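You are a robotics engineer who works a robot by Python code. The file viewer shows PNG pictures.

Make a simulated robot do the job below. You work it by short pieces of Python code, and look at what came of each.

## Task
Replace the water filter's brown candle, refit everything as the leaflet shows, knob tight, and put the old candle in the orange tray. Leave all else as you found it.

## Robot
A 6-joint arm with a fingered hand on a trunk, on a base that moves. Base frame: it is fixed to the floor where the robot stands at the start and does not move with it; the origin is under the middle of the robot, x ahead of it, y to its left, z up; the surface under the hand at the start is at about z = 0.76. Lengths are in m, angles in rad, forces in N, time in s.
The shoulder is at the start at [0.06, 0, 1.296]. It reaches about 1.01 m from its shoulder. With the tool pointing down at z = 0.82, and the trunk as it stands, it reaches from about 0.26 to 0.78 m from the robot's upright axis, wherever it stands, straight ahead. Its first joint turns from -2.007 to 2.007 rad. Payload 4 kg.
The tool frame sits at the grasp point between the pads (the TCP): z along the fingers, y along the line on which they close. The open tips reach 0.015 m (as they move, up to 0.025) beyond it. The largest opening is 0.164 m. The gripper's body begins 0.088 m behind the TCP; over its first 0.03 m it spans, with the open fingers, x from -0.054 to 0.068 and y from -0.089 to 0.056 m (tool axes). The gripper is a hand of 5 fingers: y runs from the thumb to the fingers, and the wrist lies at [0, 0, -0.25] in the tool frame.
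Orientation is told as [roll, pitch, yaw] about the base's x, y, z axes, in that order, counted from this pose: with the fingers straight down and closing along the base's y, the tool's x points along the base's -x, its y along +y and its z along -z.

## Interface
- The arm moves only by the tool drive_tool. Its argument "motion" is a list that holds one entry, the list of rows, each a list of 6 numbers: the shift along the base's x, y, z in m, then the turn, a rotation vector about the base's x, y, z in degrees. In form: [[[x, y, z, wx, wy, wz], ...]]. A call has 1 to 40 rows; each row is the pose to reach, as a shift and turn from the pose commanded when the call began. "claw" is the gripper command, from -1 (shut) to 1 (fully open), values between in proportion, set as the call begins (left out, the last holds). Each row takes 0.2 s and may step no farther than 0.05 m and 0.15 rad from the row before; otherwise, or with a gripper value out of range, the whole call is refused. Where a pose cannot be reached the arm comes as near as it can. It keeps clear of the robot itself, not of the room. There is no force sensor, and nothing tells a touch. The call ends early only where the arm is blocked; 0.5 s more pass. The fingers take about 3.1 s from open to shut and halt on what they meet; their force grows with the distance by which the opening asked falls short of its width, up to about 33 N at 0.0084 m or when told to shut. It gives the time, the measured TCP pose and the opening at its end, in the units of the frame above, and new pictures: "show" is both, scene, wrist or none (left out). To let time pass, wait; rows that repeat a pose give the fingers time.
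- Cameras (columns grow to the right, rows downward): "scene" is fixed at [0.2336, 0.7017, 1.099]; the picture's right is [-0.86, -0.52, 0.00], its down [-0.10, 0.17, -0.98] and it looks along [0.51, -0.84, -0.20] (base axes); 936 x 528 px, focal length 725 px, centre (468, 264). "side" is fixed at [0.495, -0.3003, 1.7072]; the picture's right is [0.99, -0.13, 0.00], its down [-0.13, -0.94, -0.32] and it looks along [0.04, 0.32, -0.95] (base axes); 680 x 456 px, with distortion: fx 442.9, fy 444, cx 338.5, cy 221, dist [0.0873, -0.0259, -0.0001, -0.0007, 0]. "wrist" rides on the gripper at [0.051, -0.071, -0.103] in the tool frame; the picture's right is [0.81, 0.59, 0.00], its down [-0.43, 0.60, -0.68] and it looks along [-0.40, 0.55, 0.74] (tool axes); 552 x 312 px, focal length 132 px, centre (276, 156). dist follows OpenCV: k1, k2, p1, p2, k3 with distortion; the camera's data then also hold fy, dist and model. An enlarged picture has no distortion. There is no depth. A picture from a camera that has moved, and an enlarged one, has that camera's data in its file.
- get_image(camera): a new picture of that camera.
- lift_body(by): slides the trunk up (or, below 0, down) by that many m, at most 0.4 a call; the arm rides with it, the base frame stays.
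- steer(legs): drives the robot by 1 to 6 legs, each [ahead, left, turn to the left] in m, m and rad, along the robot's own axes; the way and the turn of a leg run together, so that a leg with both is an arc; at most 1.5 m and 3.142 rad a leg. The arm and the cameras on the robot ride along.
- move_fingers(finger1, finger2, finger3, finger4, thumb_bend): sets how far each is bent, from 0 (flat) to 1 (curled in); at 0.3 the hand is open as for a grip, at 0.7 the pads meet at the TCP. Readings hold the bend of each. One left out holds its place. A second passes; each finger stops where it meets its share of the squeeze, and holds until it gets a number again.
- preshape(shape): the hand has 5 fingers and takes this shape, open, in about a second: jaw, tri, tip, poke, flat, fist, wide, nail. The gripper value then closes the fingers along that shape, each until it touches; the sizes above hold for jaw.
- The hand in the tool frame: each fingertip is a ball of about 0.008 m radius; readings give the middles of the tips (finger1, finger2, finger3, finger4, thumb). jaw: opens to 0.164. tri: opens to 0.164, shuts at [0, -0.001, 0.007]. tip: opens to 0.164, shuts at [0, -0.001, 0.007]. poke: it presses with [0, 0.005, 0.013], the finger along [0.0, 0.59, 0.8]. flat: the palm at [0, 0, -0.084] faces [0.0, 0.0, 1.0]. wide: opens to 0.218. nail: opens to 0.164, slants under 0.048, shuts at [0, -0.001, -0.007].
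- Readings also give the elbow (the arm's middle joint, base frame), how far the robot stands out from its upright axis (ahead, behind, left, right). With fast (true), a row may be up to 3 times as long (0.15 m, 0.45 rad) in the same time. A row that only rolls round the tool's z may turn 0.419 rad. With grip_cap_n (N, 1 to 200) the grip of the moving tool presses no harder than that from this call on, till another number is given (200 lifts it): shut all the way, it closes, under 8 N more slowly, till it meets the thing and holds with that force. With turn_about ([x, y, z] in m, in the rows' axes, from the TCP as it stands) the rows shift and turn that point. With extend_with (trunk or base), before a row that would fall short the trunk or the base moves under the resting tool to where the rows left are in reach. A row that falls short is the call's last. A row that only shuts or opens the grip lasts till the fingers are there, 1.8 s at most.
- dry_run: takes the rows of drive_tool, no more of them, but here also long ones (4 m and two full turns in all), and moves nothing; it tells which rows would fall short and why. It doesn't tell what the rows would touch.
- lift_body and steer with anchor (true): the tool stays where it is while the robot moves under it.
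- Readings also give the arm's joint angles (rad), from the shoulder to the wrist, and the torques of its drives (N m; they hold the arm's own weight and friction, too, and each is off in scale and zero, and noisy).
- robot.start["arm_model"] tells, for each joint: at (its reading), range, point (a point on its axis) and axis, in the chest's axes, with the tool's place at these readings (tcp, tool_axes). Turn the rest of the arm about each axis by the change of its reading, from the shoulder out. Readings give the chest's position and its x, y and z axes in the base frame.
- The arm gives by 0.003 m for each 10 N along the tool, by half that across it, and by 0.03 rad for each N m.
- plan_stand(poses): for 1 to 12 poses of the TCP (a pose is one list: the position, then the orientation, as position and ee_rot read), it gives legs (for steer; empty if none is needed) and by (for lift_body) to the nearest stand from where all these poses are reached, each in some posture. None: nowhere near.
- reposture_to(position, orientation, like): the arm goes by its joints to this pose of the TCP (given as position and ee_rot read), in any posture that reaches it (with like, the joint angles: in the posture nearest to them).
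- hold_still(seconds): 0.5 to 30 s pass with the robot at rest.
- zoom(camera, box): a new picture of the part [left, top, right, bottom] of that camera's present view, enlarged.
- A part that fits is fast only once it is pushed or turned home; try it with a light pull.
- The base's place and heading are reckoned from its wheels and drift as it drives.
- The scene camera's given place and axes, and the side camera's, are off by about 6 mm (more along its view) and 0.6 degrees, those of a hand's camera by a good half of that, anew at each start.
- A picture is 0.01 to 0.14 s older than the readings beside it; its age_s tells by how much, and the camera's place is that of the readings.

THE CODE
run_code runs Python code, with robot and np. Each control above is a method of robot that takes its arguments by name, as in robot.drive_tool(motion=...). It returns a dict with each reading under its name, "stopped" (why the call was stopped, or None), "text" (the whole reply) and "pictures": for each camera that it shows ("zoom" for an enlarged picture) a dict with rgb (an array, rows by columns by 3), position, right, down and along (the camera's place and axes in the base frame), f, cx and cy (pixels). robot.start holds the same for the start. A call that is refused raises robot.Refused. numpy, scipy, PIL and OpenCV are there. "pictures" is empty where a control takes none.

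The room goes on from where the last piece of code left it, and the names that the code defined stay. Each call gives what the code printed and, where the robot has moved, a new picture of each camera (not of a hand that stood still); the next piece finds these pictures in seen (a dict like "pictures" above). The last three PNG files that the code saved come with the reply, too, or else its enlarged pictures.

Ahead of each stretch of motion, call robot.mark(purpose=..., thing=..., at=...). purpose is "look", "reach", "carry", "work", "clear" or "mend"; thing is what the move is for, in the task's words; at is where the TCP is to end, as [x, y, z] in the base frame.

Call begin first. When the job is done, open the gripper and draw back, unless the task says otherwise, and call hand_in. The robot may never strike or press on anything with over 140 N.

Request:
begin()

```text
The code runs in /workdir/runs/start0.
time_s: 0.0
position: [0.4385, -0.2428, 0.99]
ee_rot: [0.0, 0.002, -0.001]
width: 0.1643
shape: jaw
bend: [0.3, 0.3, 0.3, 0.3, 0.3]
fingertips: [[0.0855, -0.0282, 0.0065], [0.0531, 0.0724, 0.0073], [-0.0526, 0.0729, 0.0067], [-0.0849, -0.0275, 0.0073], [-0.0001, -0.0901, 0.0073]]
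joint angles: [0.571, 0.555, 0.0, 2.082, 0.0, 0.504, -2.142]
joint torques: [1.01, -19.97, -0.25, -5.27, -0.16, 0.24, 0.02]
elbow: [0.2416, -0.1198, 1.5762]
trunk travel left (down, up): [-0.824, 0.166]
robot x, y, heading: [0.0023, -0.0023, -0.003]
stands out: [0.535, 0.308, 0.308, 0.341]
chest position: [0.003, -0.0007, 1.2956]
chest axes: [[1.0, 0.0, -0.0012], [0.0, 1.0, 0.0001], [0.0012, -0.0001, 1.0]]
at 0 s; pictures: scene, wrist, side
```

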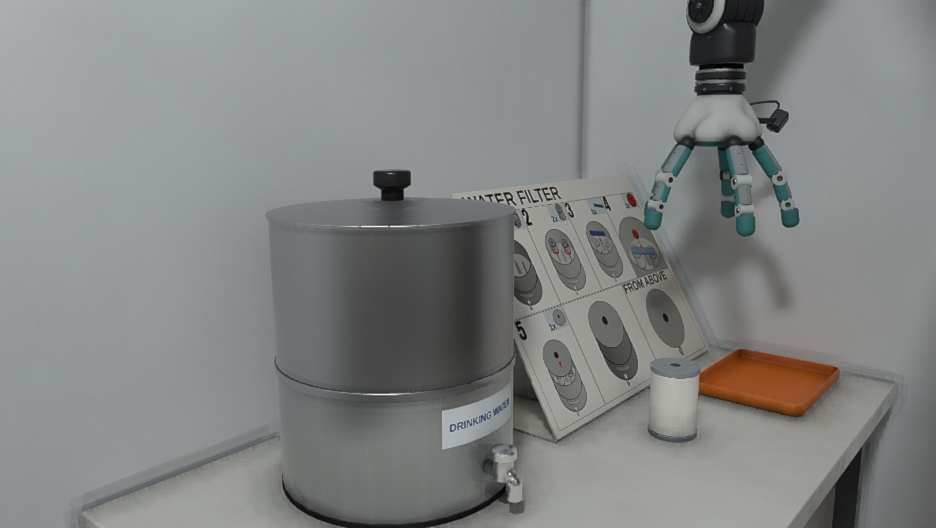

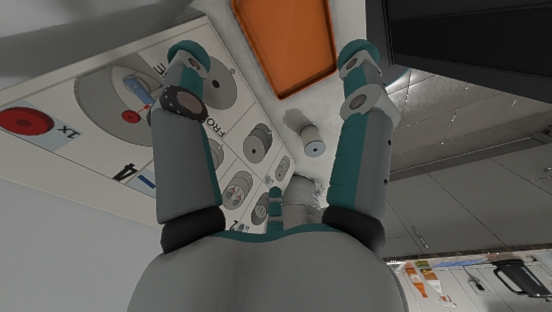

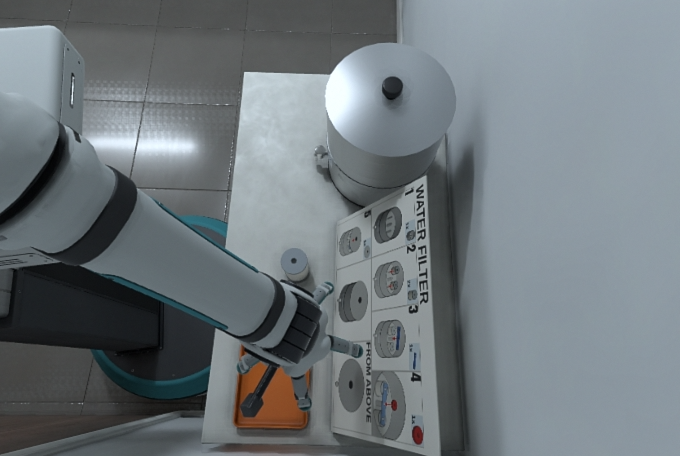

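```python
from PIL import Image
import cv2
print(robot.start.keys())
for k,v in robot.start['pictures'].items():
    print(k,{a:b for a,b in v.items() if a!='rgb'})
print(robot.start['arm_model'])
def z(cam,box,name=None):
    r=robot.zoom(camera=cam,box=box)
    p=r['pictures']['zoom']
    if name: Image.fromarray(p['rgb']).save(name)
    return p
a=z('side',[325,170,445,310],'a.png'); b=z('side',[325,300,445,456],'b.png'); c=z('scene',[480,165,720,445],'c.png')
print(a['rgb'].shape, {a_:b_ for a_,b_ in a.items() if a_!='rgb'})
```

```text
dict_keys(['stopped', 'text', 'time_s', 'position', 'ee_rot', 'width', 'shape', 'bend', 'fingertips', 'joint angles', 'joint torques', 'elbow', 'trunk travel left (down, up)', 'robot x, y, heading', 'stands out', 'chest position', 'chest axes', 'pictures', 'arm_model'])
scene {'position': array([0.2336, 0.7017, 1.099 ]), 'right': array([-0.8561, -0.5168,  0.    ]), 'down': array([-0.1008,  0.1669, -0.9808]), 'along': array([ 0.5069, -0.8397, -0.195 ]), 'f': 725.3, 'cx': 468.0, 'cy': 264.0, 'age_s': 0.027}
wrist {'position': array([ 0.3881, -0.3142,  1.0928]), 'right': array([-0.8088,  0.5881,  0.0009]), 'down': array([0.4331, 0.5948, 0.6772]), 'along': array([ 0.3977,  0.5481, -0.7358]), 'f': 132.2, 'cx': 276.0, 'cy': 156.0, 'age_s': 0.032}
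side {'position': array([ 0.495 , -0.3003,  1.7072]), 'right': array([ 0.9909, -0.1348,  0.    ]), 'down': array([-0.1275, -0.9375, -0.3239]), 'along': array([ 0.0436,  0.3209, -0.9461]), 'f': 442.9, 'cx': 338.5, 'cy': 221.0, 'fy': 444.0, 'dist': array([ 0.0873, -0.0259, -0.0001, -0.0007,  0.    ]), 'model': 'radial', 'age_s': 0.02}
{'at': [0.57055, 0.55414, 0.0, 2.0827, -0.00035, 0.50457, -2.14117], 'range': [[-1.95477, 1.95477], [-0.31416, 2.70526], [0.0, 0.0], [0.03491, 2.56563], [-2.86234, 2.86234], [-1.41372, 1.41372], [-3.00197, 3.00197]], 'point': [[0.0586, 0.0001, -0.0996], [0.0585, 0.0002, 0.0004], [0.1052, -0.0299, 0.0905], [0.2422, -0.118, 0.2801], [0.3237, -0.1702, 0.1858], [0.4358, -0.242, -0.0547], [0.4359, -0.242, -0.1247]], 'axis': [[0.0012, -0.0001, -1.0], [0.5401, 0.8416, 0.0005], [0.0, 0.0, 0.0], [0.5401, 0.8416, 0.0005], [0.408, -0.2613, -0.8748], [0.5399, 0.8417, 0.0004], [0.0012, -0.0003, -1.0]], 'slides': [False, False, False, False, False, False, False], 'tcp': [0.4361, -0.2421, -0.3047], 'tool_axes': [[-1.0, 0.0, -0.0012], [0.0, 1.0, -0.0003], [0.0012, -0.0003, -1.0]]}
(455, 680, 3) {'position': array([ 0.495 , -0.3003,  1.7072]), 'right': array([ 0.9909, -0.1348,  0.    ]), 'down': array([-0.1275, -0.9375, -0.3239]), 'along': array([ 0.0436,  0.3209, -0.9461]), 'f': 1448.4, 'cx': 188.6, 'cy': 166.0, 'age_s': 0.02}
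at 0 s; pictures: a.png, b.png, c.png
```

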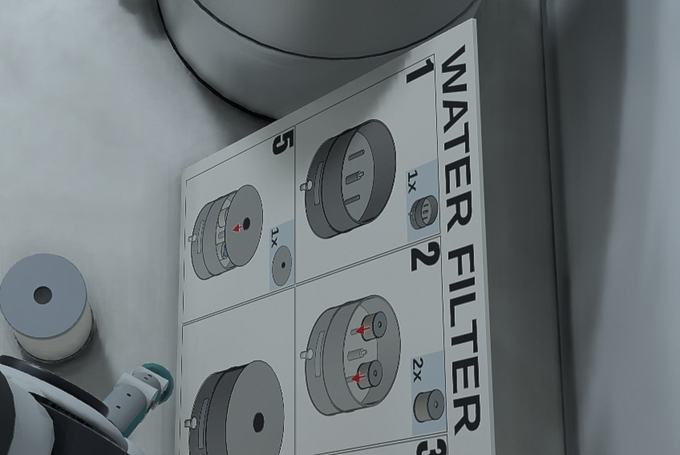

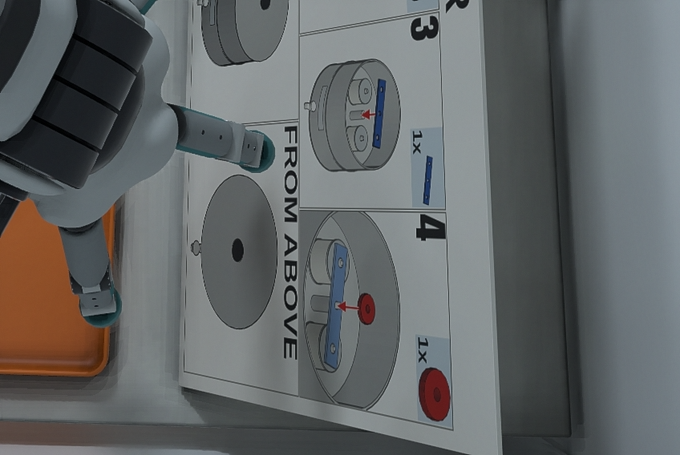

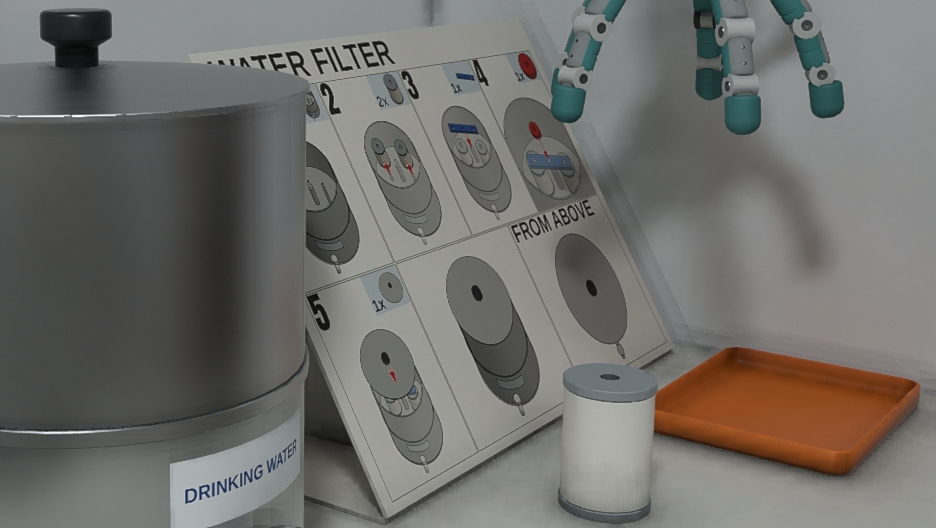

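```python
def rot(p,name):
    Image.fromarray(np.rot90(p['rgb'],1).copy()).resize((p['rgb'].shape[0]*2,p['rgb'].shape[1]*2),Image.LANCZOS).save(name)
a=z('side',[365,195,430,310]); rot(a,'a.png')
b=z('side',[365,310,430,375]); rot(b,'b.png')
c=z('side',[365,365,430,445]); rot(c,'c.png')
```

```text
at 0 s; pictures: a.png, b.png, c.png
```

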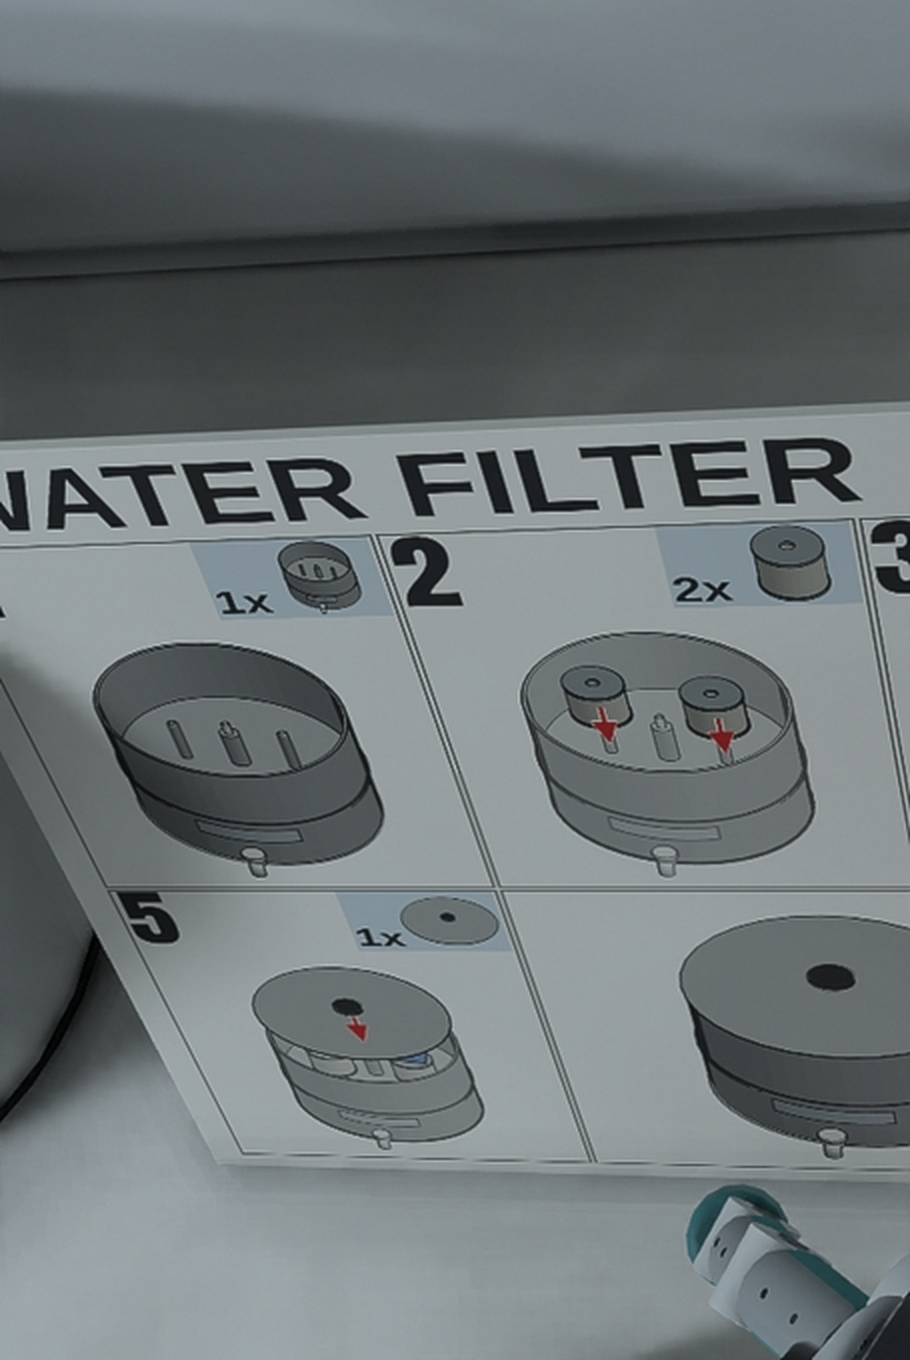

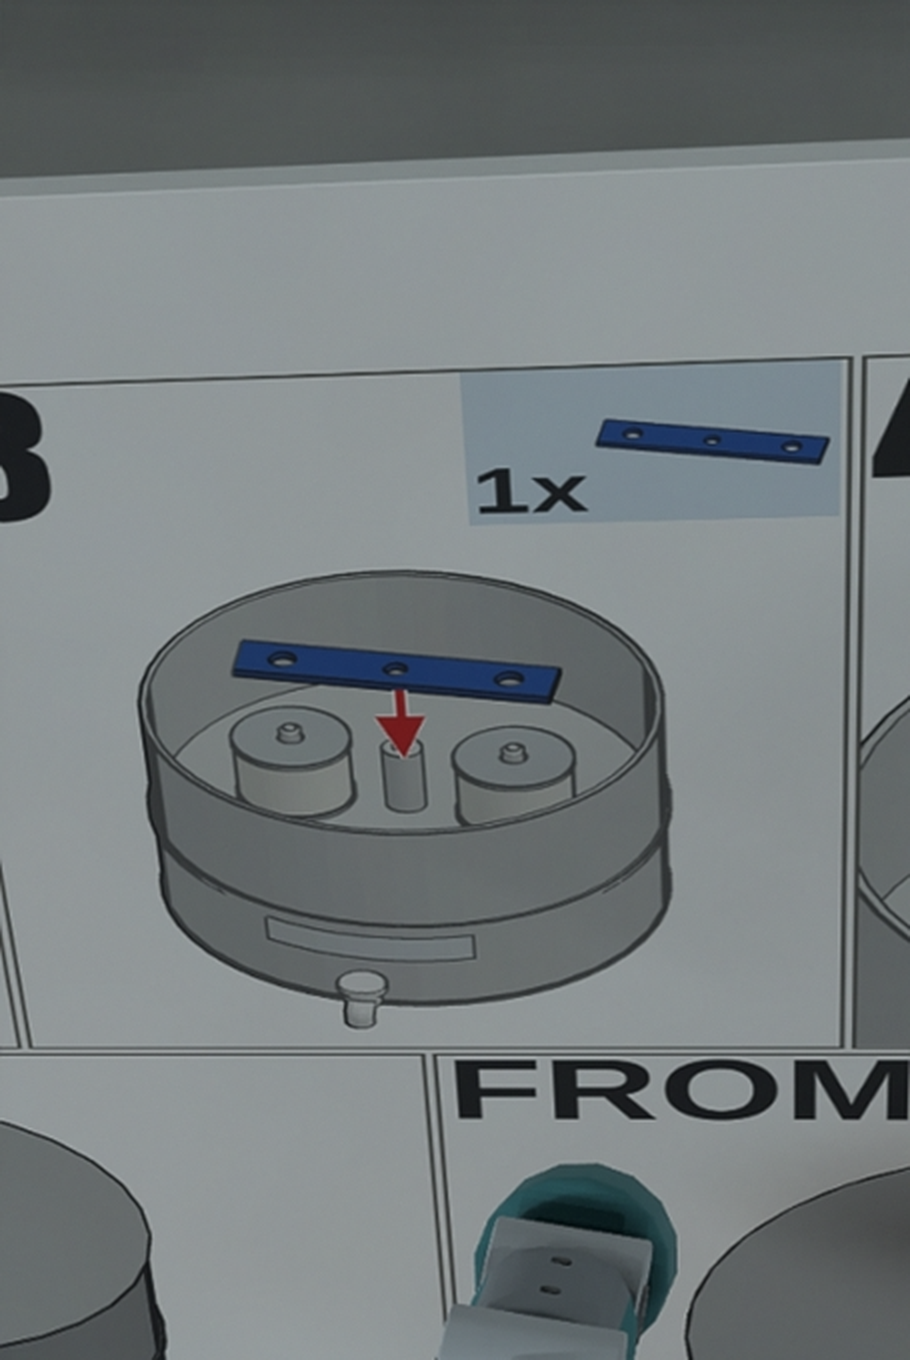

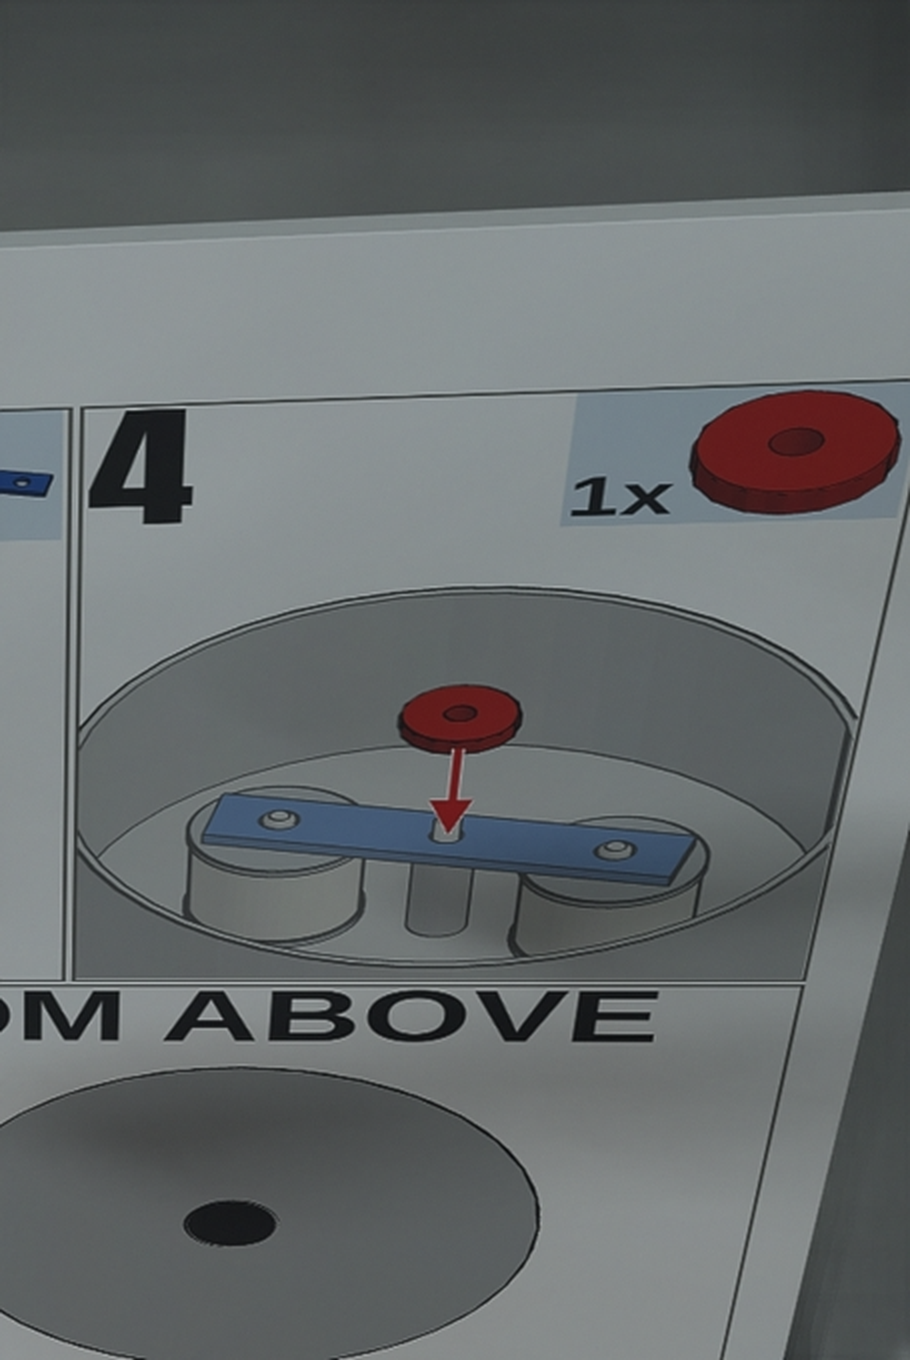

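```python
def ray(p,u,v):
    f=p['f']; fy=p.get('fy',f)
    x=(u-p['cx'])/f; y=(v-p['cy'])/fy
    if 'dist' in p and p['dist'] is not None:
        K=np.array([[f,0,p['cx']],[0,fy,p['cy']],[0,0,1]])
        x,y=cv2.undistortPoints(np.array([[[u,v]]],float),K,np.array(p['dist'],float))[0,0]
    d=np.array(p['along'])+x*np.array(p['right'])+y*np.array(p['down'])
    return np.array(p['position']),d/np.linalg.norm(d)
def onz(p,u,v,zz):
    o,d=ray(p,u,v); return o+d*(zz-o[2])/d[2]
def proj(p,X):
    X=np.atleast_2d(np.array(X,float))-np.array(p['position'])
    c=np.stack([X@p['right'],X@p['down'],X@p['along']],1)
    x=c[:,0]/c[:,2]; y=c[:,1]/c[:,2]
    if 'dist' in p and p['dist'] is not None:
        k1,k2,p1,p2,k3=p['dist']; r2=x*x+y*y; s=1+k1*r2+k2*r2*r2+k3*r2**3
        x,y=x*s+2*p1*x*y+p2*(r2+2*x*x), y*s+p1*(r2+2*y*y)+2*p2*x*y
    return np.stack([p['cx']+p['f']*x,p['cy']+p.get('fy',p['f'])*y],1)
def tri(*rs):
    A=np.zeros((3,3));b=np.zeros(3)
    for o,d in rs:
        M=np.eye(3)-np.outer(d,d);A+=M;b+=M@o
    X=np.linalg.solve(A,b)
    return X,[float(np.linalg.norm((np.eye(3)-np.outer(d,d))@(X-o))) for o,d in rs]
np.set_printoptions(precision=4,suppress=True)
S0=robot.start['pictures']
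k1=z('scene',[340,150,450,220],'a.png'); k2=z('side',[315,35,465,185],'b.png'); k3=z('scene',[620,345,730,450],'c.png')
```

```text
at 0 s; pictures: a.png, b.png, c.png
```

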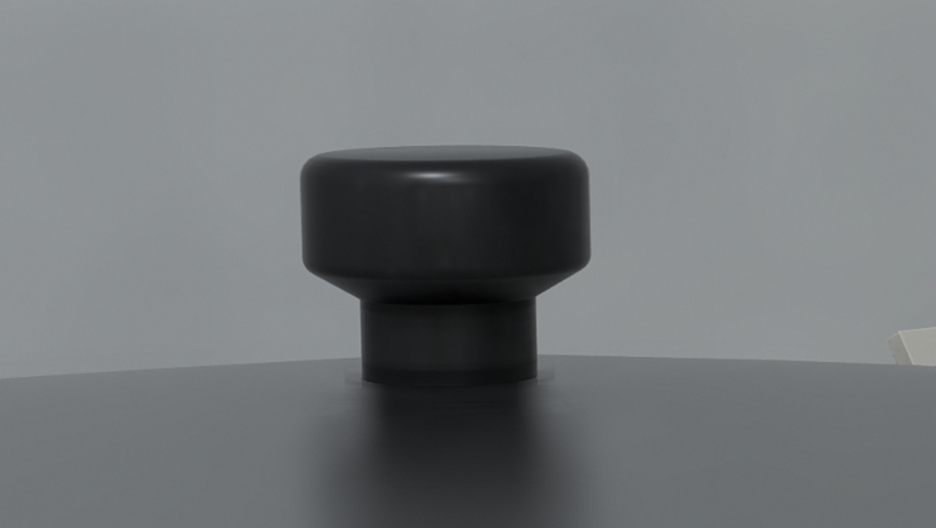

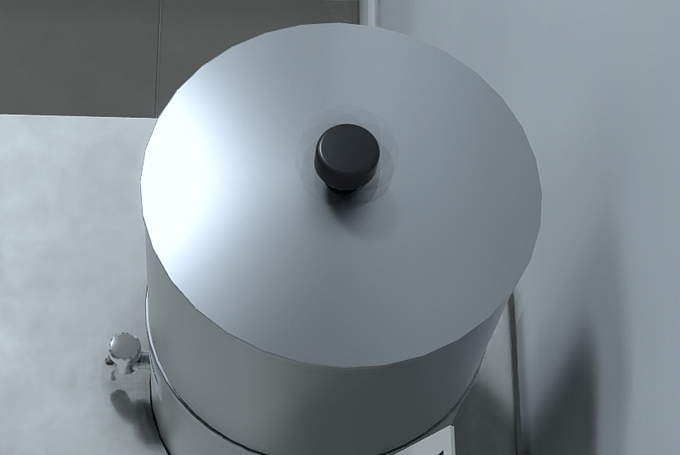

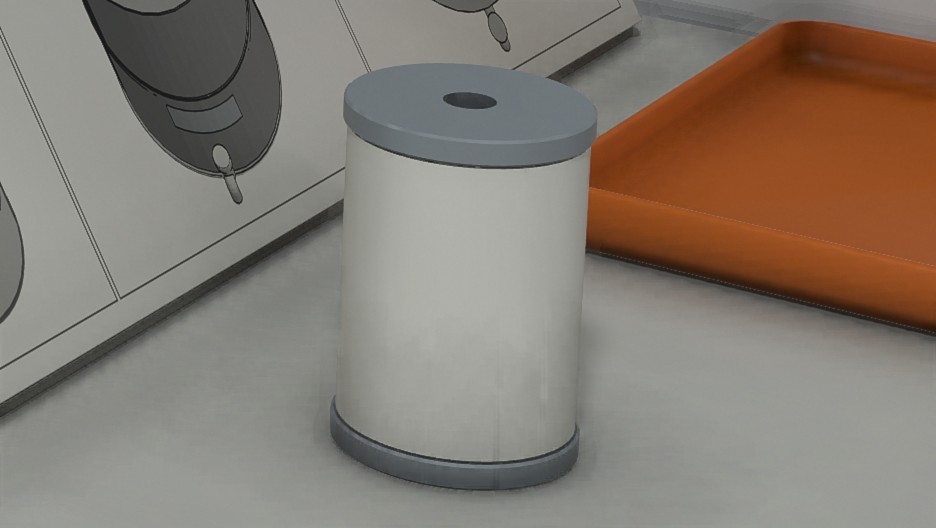

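```python
k4=z('side',[265,235,325,295],'a.png')
print('lid knob top',tri(ray(k1,445,153),ray(k2,347.5,150)))
K,_=tri(ray(k1,445,153),ray(k2,347.5,150))
def dist_scale(p,X): return ((X-p['position'])@p['along'])/p['f']
s=dist_scale(k1,K); print('knob dia',288*s,'h head',(275-155)*s,'stem',176*s,'total h',(378-153)*s, 'side dia',64*dist_scale(k2,K))
for uv in [(141,190),(542,200),(340,22),(342,367)]:
    print(onz(k2,*uv,K[2]-0.035))
for uv in [(244,72),(201,443),(330,73),(466,448),(446,135)]:
    print('table',onz(S0['side'],*uv,0.76))
for uv in [(81,510),(897,385),(280,436),(555,443),(708,355)]:
    print('table sc',onz(S0['scene'],*uv,0.76))
for uv in [(236,428),(310,430),(311,345),(240,345)]:
    print('tray',onz(S0['side'],*uv,0.775))
for uv in [(738,350),(840,368),(800,405)]:
    print('tray sc',onz(S0['scene'],*uv,0.775))
```

```text
lid knob top (array([0.6497, 0.1529, 1.0532]), [0.0014306899472963518, 0.0014306899472963115])
knob dia 0.03583185732490265 h head 0.014929940552042768 stem 0.02189724614299606 total h 0.027993638535080193 side dia 0.03600675204934505
[0.5344 0.1675 1.0182]
[0.766  0.1291 1.0182]
[0.6708 0.2706 1.0182]
[0.6314 0.0377 1.0182]
table [0.3564 0.4447 0.76  ]
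table [ 0.2221 -0.3819  0.76  ]
table [0.5706 0.4143 0.76  ]
table [ 0.716  -0.4581  0.76  ]
table [0.8238 0.2019 0.76  ]
table sc [0.8308 0.3758 0.76  ]
table sc [ 0.2182 -0.3547  0.76  ]
table sc [0.7925 0.1736 0.76  ]
table sc [0.5278 0.0343 0.76  ]
table sc [ 0.4585 -0.3532  0.76  ]
tray [ 0.2913 -0.3656  0.775 ]
tray [ 0.4288 -0.3889  0.775 ]
tray [ 0.4475 -0.2381  0.775 ]
tray [ 0.3063 -0.2179  0.775 ]
tray sc [ 0.417  -0.3519  0.775 ]
tray sc [ 0.2851 -0.3417  0.775 ]
tray sc [ 0.3138 -0.1752  0.775 ]
at 0 s; pictures: a.png
```

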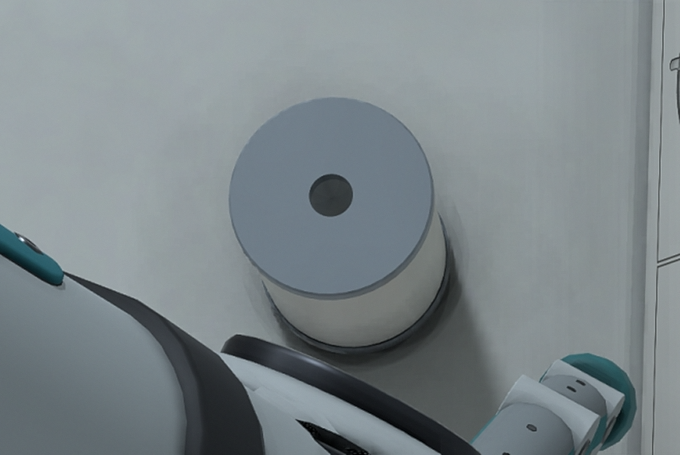

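```python
C,e=tri(ray(k3,470,100),ray(k4,331,195)); print('candle top',C,e)
s=dist_scale(k3,C); print('dia',253*s,'hole',54*s, 'h',(442-100)*s/0.95, 'side',204*dist_scale(k4,C),44*dist_scale(k4,C))
from scipy.spatial.transform import Rotation as Rot
R0=np.diag([-1.,1,-1])
def Rof(r): return Rot.from_euler('xyz',r['ee_rot']).as_matrix()@R0
def tips(r): return np.array(r['position'])+np.array(r['fingertips'])@Rof(r).T
T=tips(robot.start); print(T)
def overlay(p,pts,name,col=(255,0,0)):
    im=p['rgb'].copy()
    for u,v in proj(p,pts):
        cv2.drawMarker(im,(int(round(u)),int(round(v))),col,cv2.MARKER_CROSS,12,1)
    Image.fromarray(im).save(name)
f1=z('scene',[630,150,815,255]); overlay(f1,T,'a.png'); print(proj(f1,T))
f2=z('side',[225,275,375,420]); overlay(f2,T,'b.png'); print(proj(f2,T))
```

```text
candle top [ 0.434  -0.0753  0.8319] [0.0004540062894560966, 0.0004540062894560571]
dia 0.055911999463499035 hole 0.011933786446754734 h 0.07955857631169823 side 0.05419745692931904 0.011689647572990382
[[ 0.353  -0.2709  0.9837]
 [ 0.3855 -0.1703  0.9828]
 [ 0.4912 -0.17    0.9832]
 [ 0.5234 -0.2704  0.9825]
 [ 0.4385 -0.3329  0.9827]]
[[811.694  325.0064]
 [594.1577 367.7168]
 [135.9324 334.8598]
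 [129.0914 287.6236]
 [504.7994 282.8365]]
[[163.1465 293.2541]
 [214.1448  77.8407]
 [420.4732  49.0013]
 [511.4331 242.8474]
 [353.2197 404.2559]]
at 0 s; pictures: a.png, b.png
```

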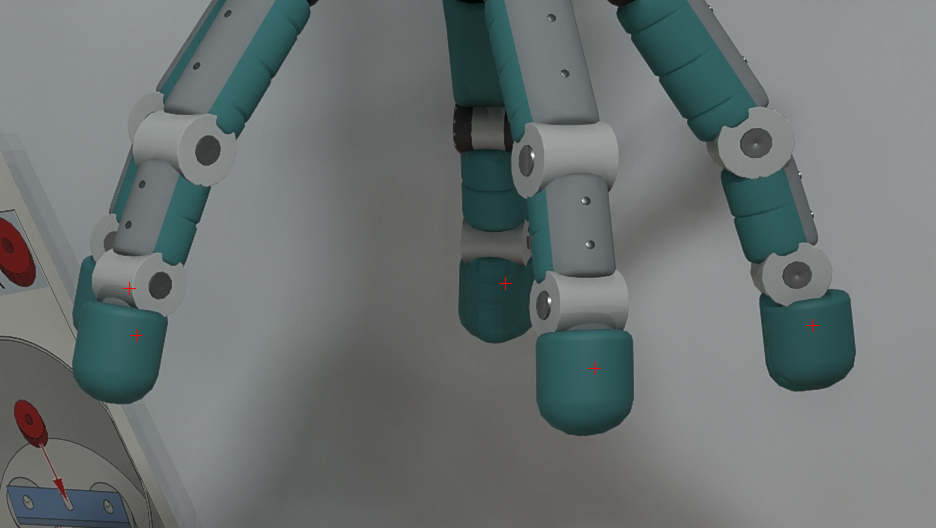

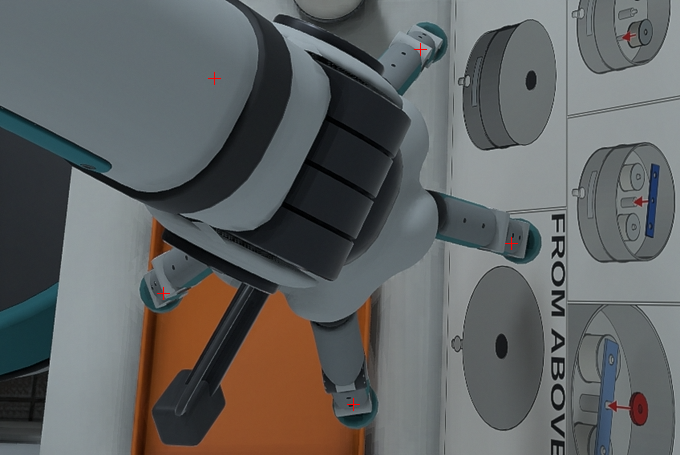

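```python
from scipy.optimize import least_squares
# observations: (cam, picture-meta, uv, point (array known | name), sigma_rad, tool R or None)
OBS=[]
def meta(p): return {k:v for k,v in p.items() if k!='rgb'}
def addobs(cam,p,uv,pt,sig=1.5e-3,R=None): OBS.append((cam,meta(p),np.array(uv,float),pt,sig,R))
CORR={'scene':np.zeros(6),'side':np.zeros(6),'wrist':np.zeros(6)}
def fix(cam,p,c=None):
    c=CORR[cam] if c is None else c
    B=np.stack([p['right'],p['down'],p['along']],1)
    U,_,Vt=np.linalg.svd(B);B=U@Vt
    q=dict(p); q['position']=np.array(p['position'])+B@c[:3]
    B2=B@Rot.from_rotvec(c[3:]).as_matrix()
    q['right'],q['down'],q['along']=B2.T
    return q
LM={}
def bundle(extra=None):
    names=sorted({o[3] for o in OBS if isinstance(o[3],str)})
    for n in names:
        if n not in LM: LM[n]=tri(*[ray(fix(o[0],o[1]),*o[2]) for o in OBS if isinstance(o[3],str) and o[3]==n])[0]
    cams=['scene','side','wrist']
    x0=np.concatenate([CORR[c] for c in cams]+[LM[n] for n in names])
    def res(x):
        cc={c:x[6*i:6*i+6] for i,c in enumerate(cams)}
        L={n:x[18+3*i:21+3*i] for i,n in enumerate(names)}
        r=[]
        for c in cams:
            k=0.55 if c=='wrist' else 1
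            r+=list(cc[c]/(k*np.array([.004,.004,.008,.007,.007,.007])))
        for cam,p,uv,pt,sig,R in OBS:
            X=L[pt] if isinstance(pt,str) else pt
            r+=list((proj(fix(cam,p,cc[cam]),X)[0]-uv)/p['f']/sig)
        if extra: r+=list(extra(L))
        return np.array(r)
    s=least_squares(res,x0,x_scale=1e-3)
    for i,c in enumerate(cams): CORR[c]=s.x[6*i:6*i+6]
    for i,n in enumerate(names): LM[n]=s.x[18+3*i:21+3*i]
    return s
for uv,i in [((808,360),0),((585,401),1),((116,372),2),((496,314),4)]: addobs('scene',f1,uv,T[i])
for uv,i in [((161,290),0),((428,43),2),((520,242),3),((355,406),4)]: addobs('side',f2,uv,T[i],2.5e-3)
addobs('scene',k1,(445,153),'lidknob',7e-4);addobs('side',k2,(347.5,150),'lidknob',7e-4)
addobs('scene',k3,(470,100),'cand',5e-4);addobs('side',k4,(331,195),'cand',5e-4)
addobs('scene',S0['scene'],(453,193),'leafTL',2e-3);addobs('side',S0['side'],(427,175),'leafTL',3e-3)
addobs('scene',S0['scene'],(505,449),'tap',2e-3);addobs('side',k2,(124,346),'tap',1.5e-3)
addobs('scene',S0['scene'],(897,385),'tabFR',3e-3);addobs('side',S0['side'],(201,443),'tabFR',3e-3)
s=bundle(lambda L:[(L['tabFR'][2]-0.76)/0.004]); print(s.fun.round(1)); print(CORR); print(LM)
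t1=z('scene',[450,425,560,528],'a.png'); t2=z('side',[200,50,400,260],'b.png')
```

```text
[ 1.  -0.6  1.2  1.1  0.3  0.1 -0.1  0.4  0.7 -0.2 -0.4 -0.1  0.   0.
  0.   0.  -0.   0.  -0.7 -0.3 -0.   0.2  1.2 -0.6 -0.2  0.2  1.2  0.4
 -0.9  0.8 -1.  -0.2  0.5 -0.6  0.3  0.1  0.2 -0.2  0.1  0.   0.2 -0.1
 -0.6 -0.3 -0.6  0.6 -0.4 -0.1 -0.4  0.2 -0.5  0.3 -0.5  0.1  0.3]
{'scene': array([ 0.0039, -0.0024,  0.0094,  0.0074,  0.0018,  0.0007]), 'side': array([-0.0004,  0.0015,  0.0059, -0.0012, -0.0029, -0.001 ]), 'wrist': array([ 0.,  0.,  0.,  0., -0.,  0.])}
{'cand': array([ 0.4326, -0.0793,  0.8409]), 'leafTL': array([ 0.679 , -0.0115,  1.0239]), 'lidknob': array([0.6454, 0.1461, 1.0585]), 'tabFR': array([ 0.2202, -0.3822,  0.761 ]), 'tap': array([0.5129, 0.1679, 0.8221])}
at 0 s; pictures: a.png, b.png
```

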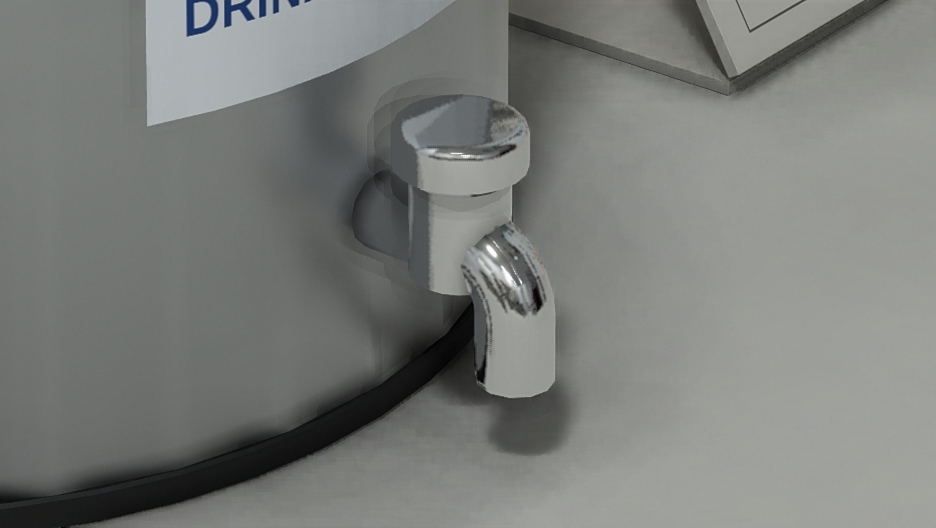

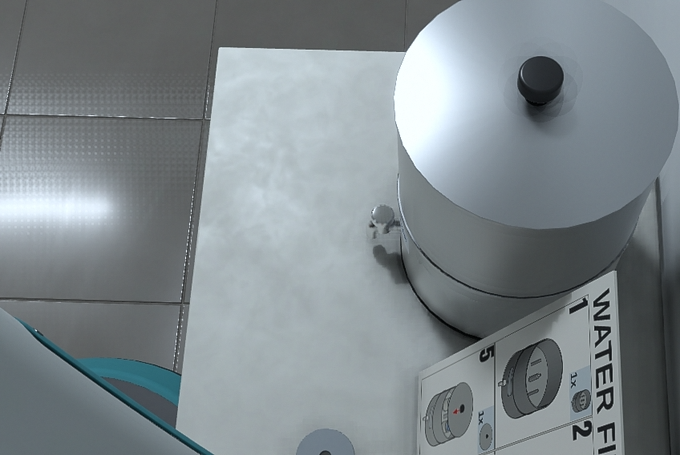

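```python
from scipy.interpolate import CubicSpline, PchipInterpolator
CMD={'p':np.array(robot.start['position'],float),'R':Rot.identity()}
LAST=robot.start; LOG=[]
def claw_w(w): return float(np.clip(2*w/0.164-1,-1,1))
def yawof(R): return R.as_euler('xyz')[2]
CMD['yaw']=0.0
def show(r,full=False):
    print('t',r['time_s'],'pos',r['position'],'rot',r['ee_rot'],'w',r['width'],'bend',r['bend'],'stopped',r['stopped'])
    print('  cmd',CMD['p'],round(CMD['yaw'],3),'q',r['joint angles'],'tq',r['joint torques'])
    if full: print(r['text'])
def plan(pts,yaw=None,step=0.04,astep=0.13,n=None,ease=True,yspan=(0,1)):
    P=np.array([CMD['p']]+[np.array(p,float) for p in pts])
    d=np.linalg.norm(np.diff(P,axis=0),axis=1); L=d.sum()
    dy=0 if yaw is None else yaw-CMD['yaw']
    if L>1e-6:
        keep=np.r_[True,d>1e-7]; P=P[keep]; s=np.r_[0,np.cumsum(d[d>1e-7])]/L
        f=PchipInterpolator(s,P) if len(P)>2 else (lambda t:P[0]+np.outer(t,P[1]-P[0]))
    else: f=lambda t:np.tile(P[0],(len(t),1))
    for N in range(n or 1,41):
        t=np.arange(N+1)/N
        if ease and N>3: t=0.55*t+0.45*(3*t*t-2*t**3)
        Q=f(t); Y=dy*np.clip((t-yspan[0])/(yspan[1]-yspan[0]),0,1)
        if np.linalg.norm(np.diff(Q,axis=0),axis=1).max()<=step+1e-9 and np.abs(np.diff(Y)).max()<=astep+1e-9: break
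    else: raise Exception('too long')
    return [[*map(float,Q[i]-CMD['p']),0.,0.,float(np.degrees(Y[i]))] for i in range(1,N+1)]
def run(rows,w=None,**kw):
    global LAST
    if w is not None: kw['claw']=claw_w(w)
    r=robot.drive_tool(motion=[rows],**kw)
    CMD['p']=CMD['p']+np.array(rows[-1][:3]); CMD['yaw']+=np.radians(rows[-1][5])
    LAST=r; LOG.append({k:v for k,v in r.items() if k!='pictures'}); show(r)
    if r['stopped']: print(r['text'])
    return r
def go(pts,yaw=None,w=None,step=0.04,astep=0.13,n=None,yspan=(0,1),ease=True,**kw):
    return run(plan(pts,yaw,step,astep,n,ease,yspan),w,**kw)
K=LM['lidknob']
tgt=[K[0],K[1],1.10]
rows=plan([[0.46,-0.19,1.09],[0.57,0.03,1.14],tgt])
print(len(rows),robot.dry_run(motion=[rows])['text'])
robot.mark(purpose='reach',thing='filter lid',at=[float(K[0]),float(K[1]),1.058])
r=run(rows,w=0.07); print(r['text'])
```

```text
18 every row is in reach
fingertips at the last pose, as now bent (base frame): [[0.559, 0.119, 1.094], [0.591, 0.22, 1.094], [0.697, 0.22, 1.094], [0.729, 0.119, 1.094], [0.644, 0.057, 1.094]]
t 4.7 pos [0.6446, 0.1487, 1.0988] rot [-0.001, 0.002, -0.001] w 0.0707 bend [0.53, 0.53, 0.53, 0.53, 0.52] stopped None
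  cmd [0.6454 0.1461 1.1   ] 0.0 q [-0.246, 0.661, 0.0, 1.52, 0.0, 0.96, -1.325] tq [1.09, -24.86, -0.25, -7.73, -0.19, 0.25, -0.08]
time_s: 4.7
position: [0.6446, 0.1487, 1.0988]
ee_rot: [-0.001, 0.002, -0.001]
width: 0.0707
shape: jaw
bend: [0.53, 0.53, 0.53, 0.53, 0.52]
fingertips: [[0.0408, -0.0131, 0.007], [0.0255, 0.0341, 0.0068], [-0.0245, 0.0348, 0.0078], [-0.0404, -0.0123, 0.0062], [-0.0005, -0.0427, 0.0064]]
joint angles: [-0.246, 0.661, 0.0, 1.52, 0.0, 0.96, -1.325]
joint torques: [1.09, -24.86, -0.25, -7.73, -0.19, 0.25, -0.08]
elbow: [0.2996, 0.0598, 1.5484]
joints allow a turn about the tool's z of: [4.189, -1.571]
trunk travel left (down, up): [-0.824, 0.166]
robot x, y, heading: [0.0023, -0.0023, -0.003]
stands out: [0.723, 0.308, 0.308, 0.308]
chest position: [0.0028, 0.0013, 1.2959]
chest axes: [[1.0, 0.0, -0.0019], [0.0, 1.0, -0.0014], [0.0019, 0.0014, 1.0]]
at 5 s; pictures: scene, wrist, side
```

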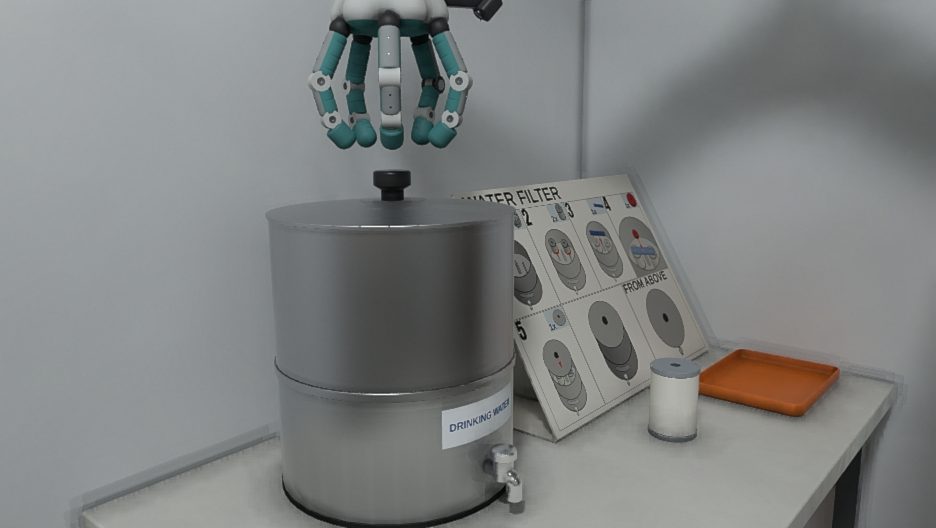

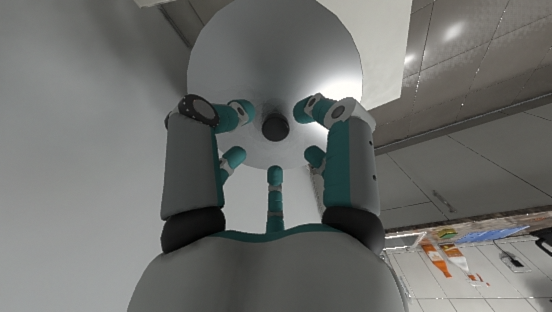

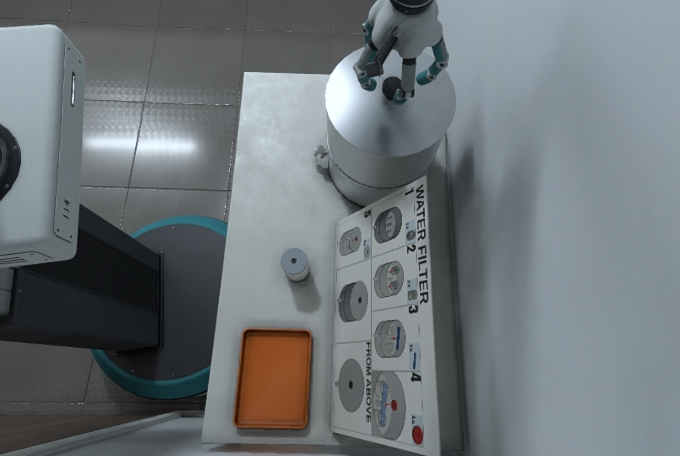

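```python
T=tips(LAST); print(T)
g1=z('scene',[300,60,490,215]); overlay(fix('scene',g1),np.r_[T,[LM['lidknob']]],'a.png'); print(proj(fix('scene',g1),np.r_[T,[LM['lidknob']]]))
g2=z('wrist',[196,85,356,200]); overlay(g2,np.r_[T,[LM['lidknob']]],'b.png'); print(proj(g2,np.r_[T,[LM['lidknob']]]),meta(g2))
g3=z('side',[345,40,455,115]); overlay(fix('side',g3),np.r_[T,[LM['lidknob']]],'c.png'); print(proj(fix('side',g3),np.r_[T,[LM['lidknob']]]))
```

```text
[[0.6038 0.1356 1.0919]
 [0.6191 0.1828 1.092 ]
 [0.6691 0.1835 1.0909]
 [0.685  0.1364 1.0925]
 [0.645  0.106  1.0924]]
[[605.4154 251.9769]
 [451.323  253.0345]
 [297.0632 256.1969]
 [363.5419 248.0715]
 [541.8712 248.1368]
 [458.1065 375.9123]]
[[361.5118  83.4092]
 [380.2115 191.7794]
 [281.9183 237.2518]
 [184.521  194.5614]
 [203.9523  84.8826]
 [276.0917 118.6795]] {'position': array([0.5956, 0.0772, 1.2011]), 'right': array([-0.8096,  0.587 ,  0.0007]), 'down': array([0.4335, 0.5972, 0.6748]), 'along': array([ 0.3957,  0.5467, -0.738 ]), 'f': 358.6, 'cx': 276.0, 'cy': 192.6, 'age_s': 0.048}
[[159.5655 244.3946]
 [188.7224  90.2055]
 [371.3703  70.271 ]
 [463.7663 205.5372]
 [334.7057 320.6835]
 [294.7574 270.4674]]
at 5 s; pictures: a.png, b.png, c.png
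```

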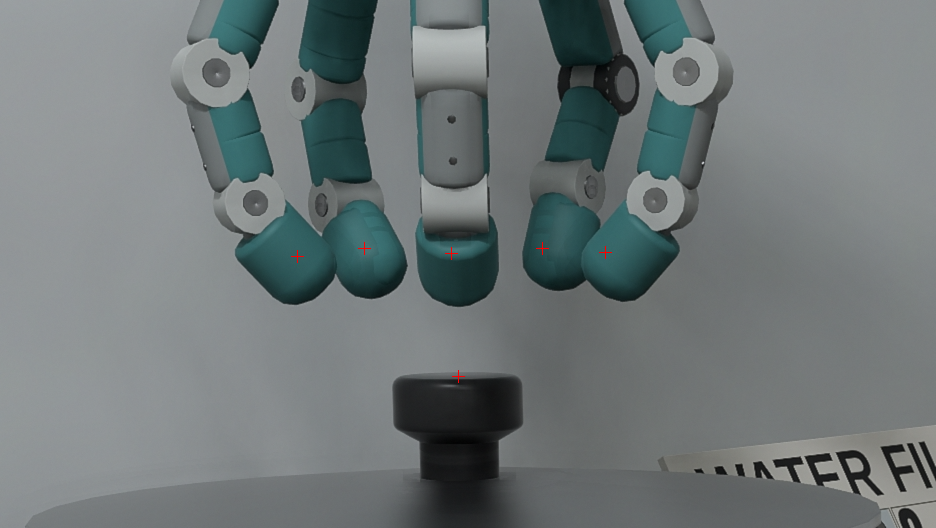

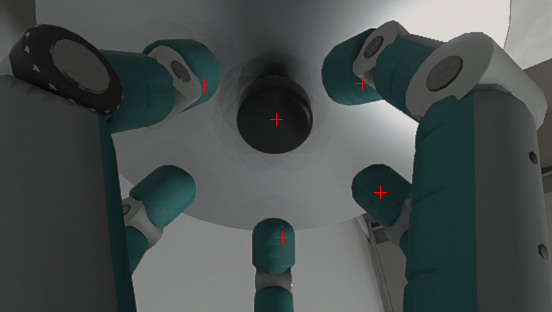

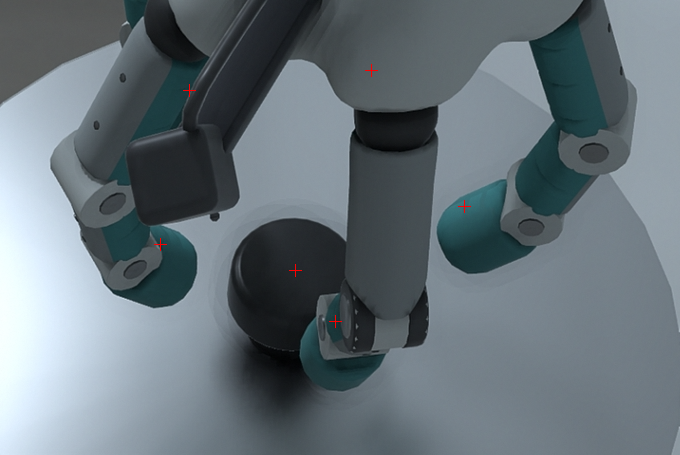

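```python
ANG=np.radians([-18,54,126,198,-90])
def handpt(r,i,key):
    return ('H',np.array(r['position']),Rof(r),i,key)
HP={}
def bundle(extra=None):
    names=sorted({o[3] for o in OBS if isinstance(o[3],str)})
    for n in names:
        if n not in LM: LM[n]=tri(*[ray(fix(o[0],o[1]),*o[2]) for o in OBS if isinstance(o[3],str) and o[3]==n])[0]
    hk=sorted(HP)
    cams=['scene','side','wrist']; n0=18+3*len(names)
    x0=np.concatenate([CORR[c] for c in cams]+[LM[n] for n in names]+[HP[k]['v'] for k in hk])
    def res(x):
        cc={c:x[6*i:6*i+6] for i,c in enumerate(cams)}
        L={n:x[18+3*i:21+3*i] for i,n in enumerate(names)}
        H={k:x[n0+2*i:n0+2*i+2] for i,k in enumerate(hk)}
        r=[]
        for c in cams:
            k=0.55 if c=='wrist' else 1
            r+=list(cc[c]/(k*np.array([.004,.004,.008,.007,.007,.007])))
        for k in hk: r+=list((H[k]-HP[k]['prior'])/HP[k]['sig'])
        for cam,p,uv,pt,sig,R in OBS:
            if isinstance(pt,str): X=L[pt]
            elif isinstance(pt,tuple):
                _,pp,RR,i,key=pt; X=pp+RR@np.array([H[key][0]*np.cos(ANG[i]),H[key][0]*np.sin(ANG[i]),H[key][1]])
            else: X=pt
            r+=list((proj(fix(cam,p,cc[cam]),X)[0]-uv)/p['f']/sig)
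        if extra: r+=list(extra(L))
        return np.array(r)
    s=least_squares(res,x0,x_scale=1e-3)
    for i,c in enumerate(cams): CORR[c]=s.x[6*i:6*i+6]
    for i,n in enumerate(names): LM[n]=s.x[18+3*i:21+3*i]
    for i,k in enumerate(hk): HP[k]['v']=s.x[n0+2*i:n0+2*i+2]
    return s
def hp(key,r,zz,sig): HP[key]={'v':np.array([r,zz]),'prior':np.array([r,zz]),'sig':np.array(sig)}
del OBS[:8]
hp('open',0.092,0.005,[.002,.0015]); hp('w70',0.0455,0.0055,[.001,.0015])
for uv,i in [((808,349),0),((585,388),1),((116,361),2),((496,305),4)]: addobs('scene',f1,uv,handpt(robot.start,i,'open'),2e-3)
for uv,i in [((161,290),0),((428,43),2),((520,242),3),((355,406),4)]: addobs('side',f2,uv,handpt(robot.start,i,'open'),2.5e-3)
for uv,i in [((622,262),0),((458,266),1),((296,264),2),((371,262),3),((558,255),4)]: addobs('scene',g1,uv,handpt(LAST,i,'w70'),2e-3)
for uv,i in [((160,270),0),((474,237),3),((338,352),4)]: addobs('side',g3,uv,handpt(LAST,i,'w70'),2e-3)
for uv,i in [((350,76),0),((376,188),1),((274,240),2),((171,189),3),((190,69),4)]: addobs('wrist',g2,uv,handpt(LAST,i,'w70'),6e-3)
addobs('wrist',g2,(275.5,121),'lidknob',5e-3)
EX=lambda L:[(L['tabFR'][2]-0.76)/0.004]
s=bundle(EX); print(s.fun.round(1)); print(CORR); print(LM); print(HP)
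```

```text
[ 0.9 -0.9  0.1  0.9 -0.   0.4 -0.4 -0.  -0.2 -0.  -0.3 -1.   1.6  0.9
 -0.3 -0.2  0.2  0.   0.  -0.4 -0.4  1.2  0.5  0.2 -0.1  0.3  0.3  0.
  0.3 -0.1 -0.7 -0.3 -0.8  0.7 -0.1 -0.  -0.1  0.1 -0.7 -0.  -0.7  0.
  0.1  0.1 -0.2  0.4 -0.2 -0.  -0.1 -0.2  0.3  0.1 -0.1  0.2  0.1  0.2
  0.2  0.1 -0.3 -0.3 -0.  -0.5  0.3 -0.3 -0.2 -0.5 -0.5  0.6 -0.5 -0.4
  0.3 -0.6 -0.2 -0.4  1.8 -1.5 -0.5  0.3 -0.5 -1.4 -0.4 -0.3 -0.   1.6
 -0.2  1.4 -0.2]
{'scene': array([ 0.0036, -0.0036,  0.0009,  0.0063, -0.0003,  0.0028]), 'side': array([-0.0015, -0.0001, -0.0019, -0.0003, -0.0023, -0.007 ]), 'wrist': array([ 0.0035,  0.0019, -0.0014, -0.0006,  0.0007,  0.0002])}
{'cand': array([ 0.4319, -0.0778,  0.8401]), 'leafTL': array([ 0.6796, -0.0082,  1.0254]), 'lidknob': array([0.6447, 0.1507, 1.0604]), 'tabFR': array([ 0.2189, -0.3846,  0.7591]), 'tap': array([0.5119, 0.1722, 0.8221])}
{'open': {'v': array([0.092 , 0.0044]), 'prior': array([0.092, 0.005]), 'sig': array([0.002 , 0.0015])}, 'w70': {'v': array([0.0451, 0.0072]), 'prior': array([0.0455, 0.0055]), 'sig': array([0.001 , 0.0015])}}
at 5 s; pictures: none, as the robot has not moved
```

```python
def grip(w=0,cap=None,n=1,**kw):
    if cap: kw['grip_cap_n']=cap
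    return run([[0.]*6]*n,w=w,**kw)
r=go([[0.6455,0.1481,1.058]],w=0.056,step=0.02)
r=grip(0,20)
print(r['fingertips'])
LIDP=CMD['p'].copy(); LIDR=dict(r)
```

```text
t 5.8 pos [0.6448, 0.1504, 1.0567] rot [-0.001, 0.004, -0.001] w 0.0554 bend [0.58, 0.57, 0.57, 0.58, 0.56] stopped None
  cmd [0.6455 0.1481 1.058 ] 0.0 q [-0.25, 0.728, 0.0, 1.529, 0.0, 0.887, -1.321] tq [1.14, -25.57, -0.2, -7.43, -0.15, 0.2, -0.01]
t 7.9 pos [0.6451, 0.1491, 1.0588] rot [0.0, 0.004, -0.001] w 0.029 bend [0.63, 0.63, 0.63, 0.63, 0.63] stopped None
  cmd [0.6455 0.1481 1.058 ] 0.0 q [-0.248, 0.726, 0.0, 1.531, 0.002, 0.887, -1.325] tq [1.25, -26.49, 0.01, -7.94, -0.27, 0.18, -0.03]
[[0.0213, -0.007, 0.0057], [0.0132, 0.0176, 0.0065], [-0.0142, 0.0182, 0.0077], [-0.0223, -0.0071, 0.0063], [-0.0002, -0.0212, 0.0071]]
at 8 s; pictures: scene, wrist, side
```

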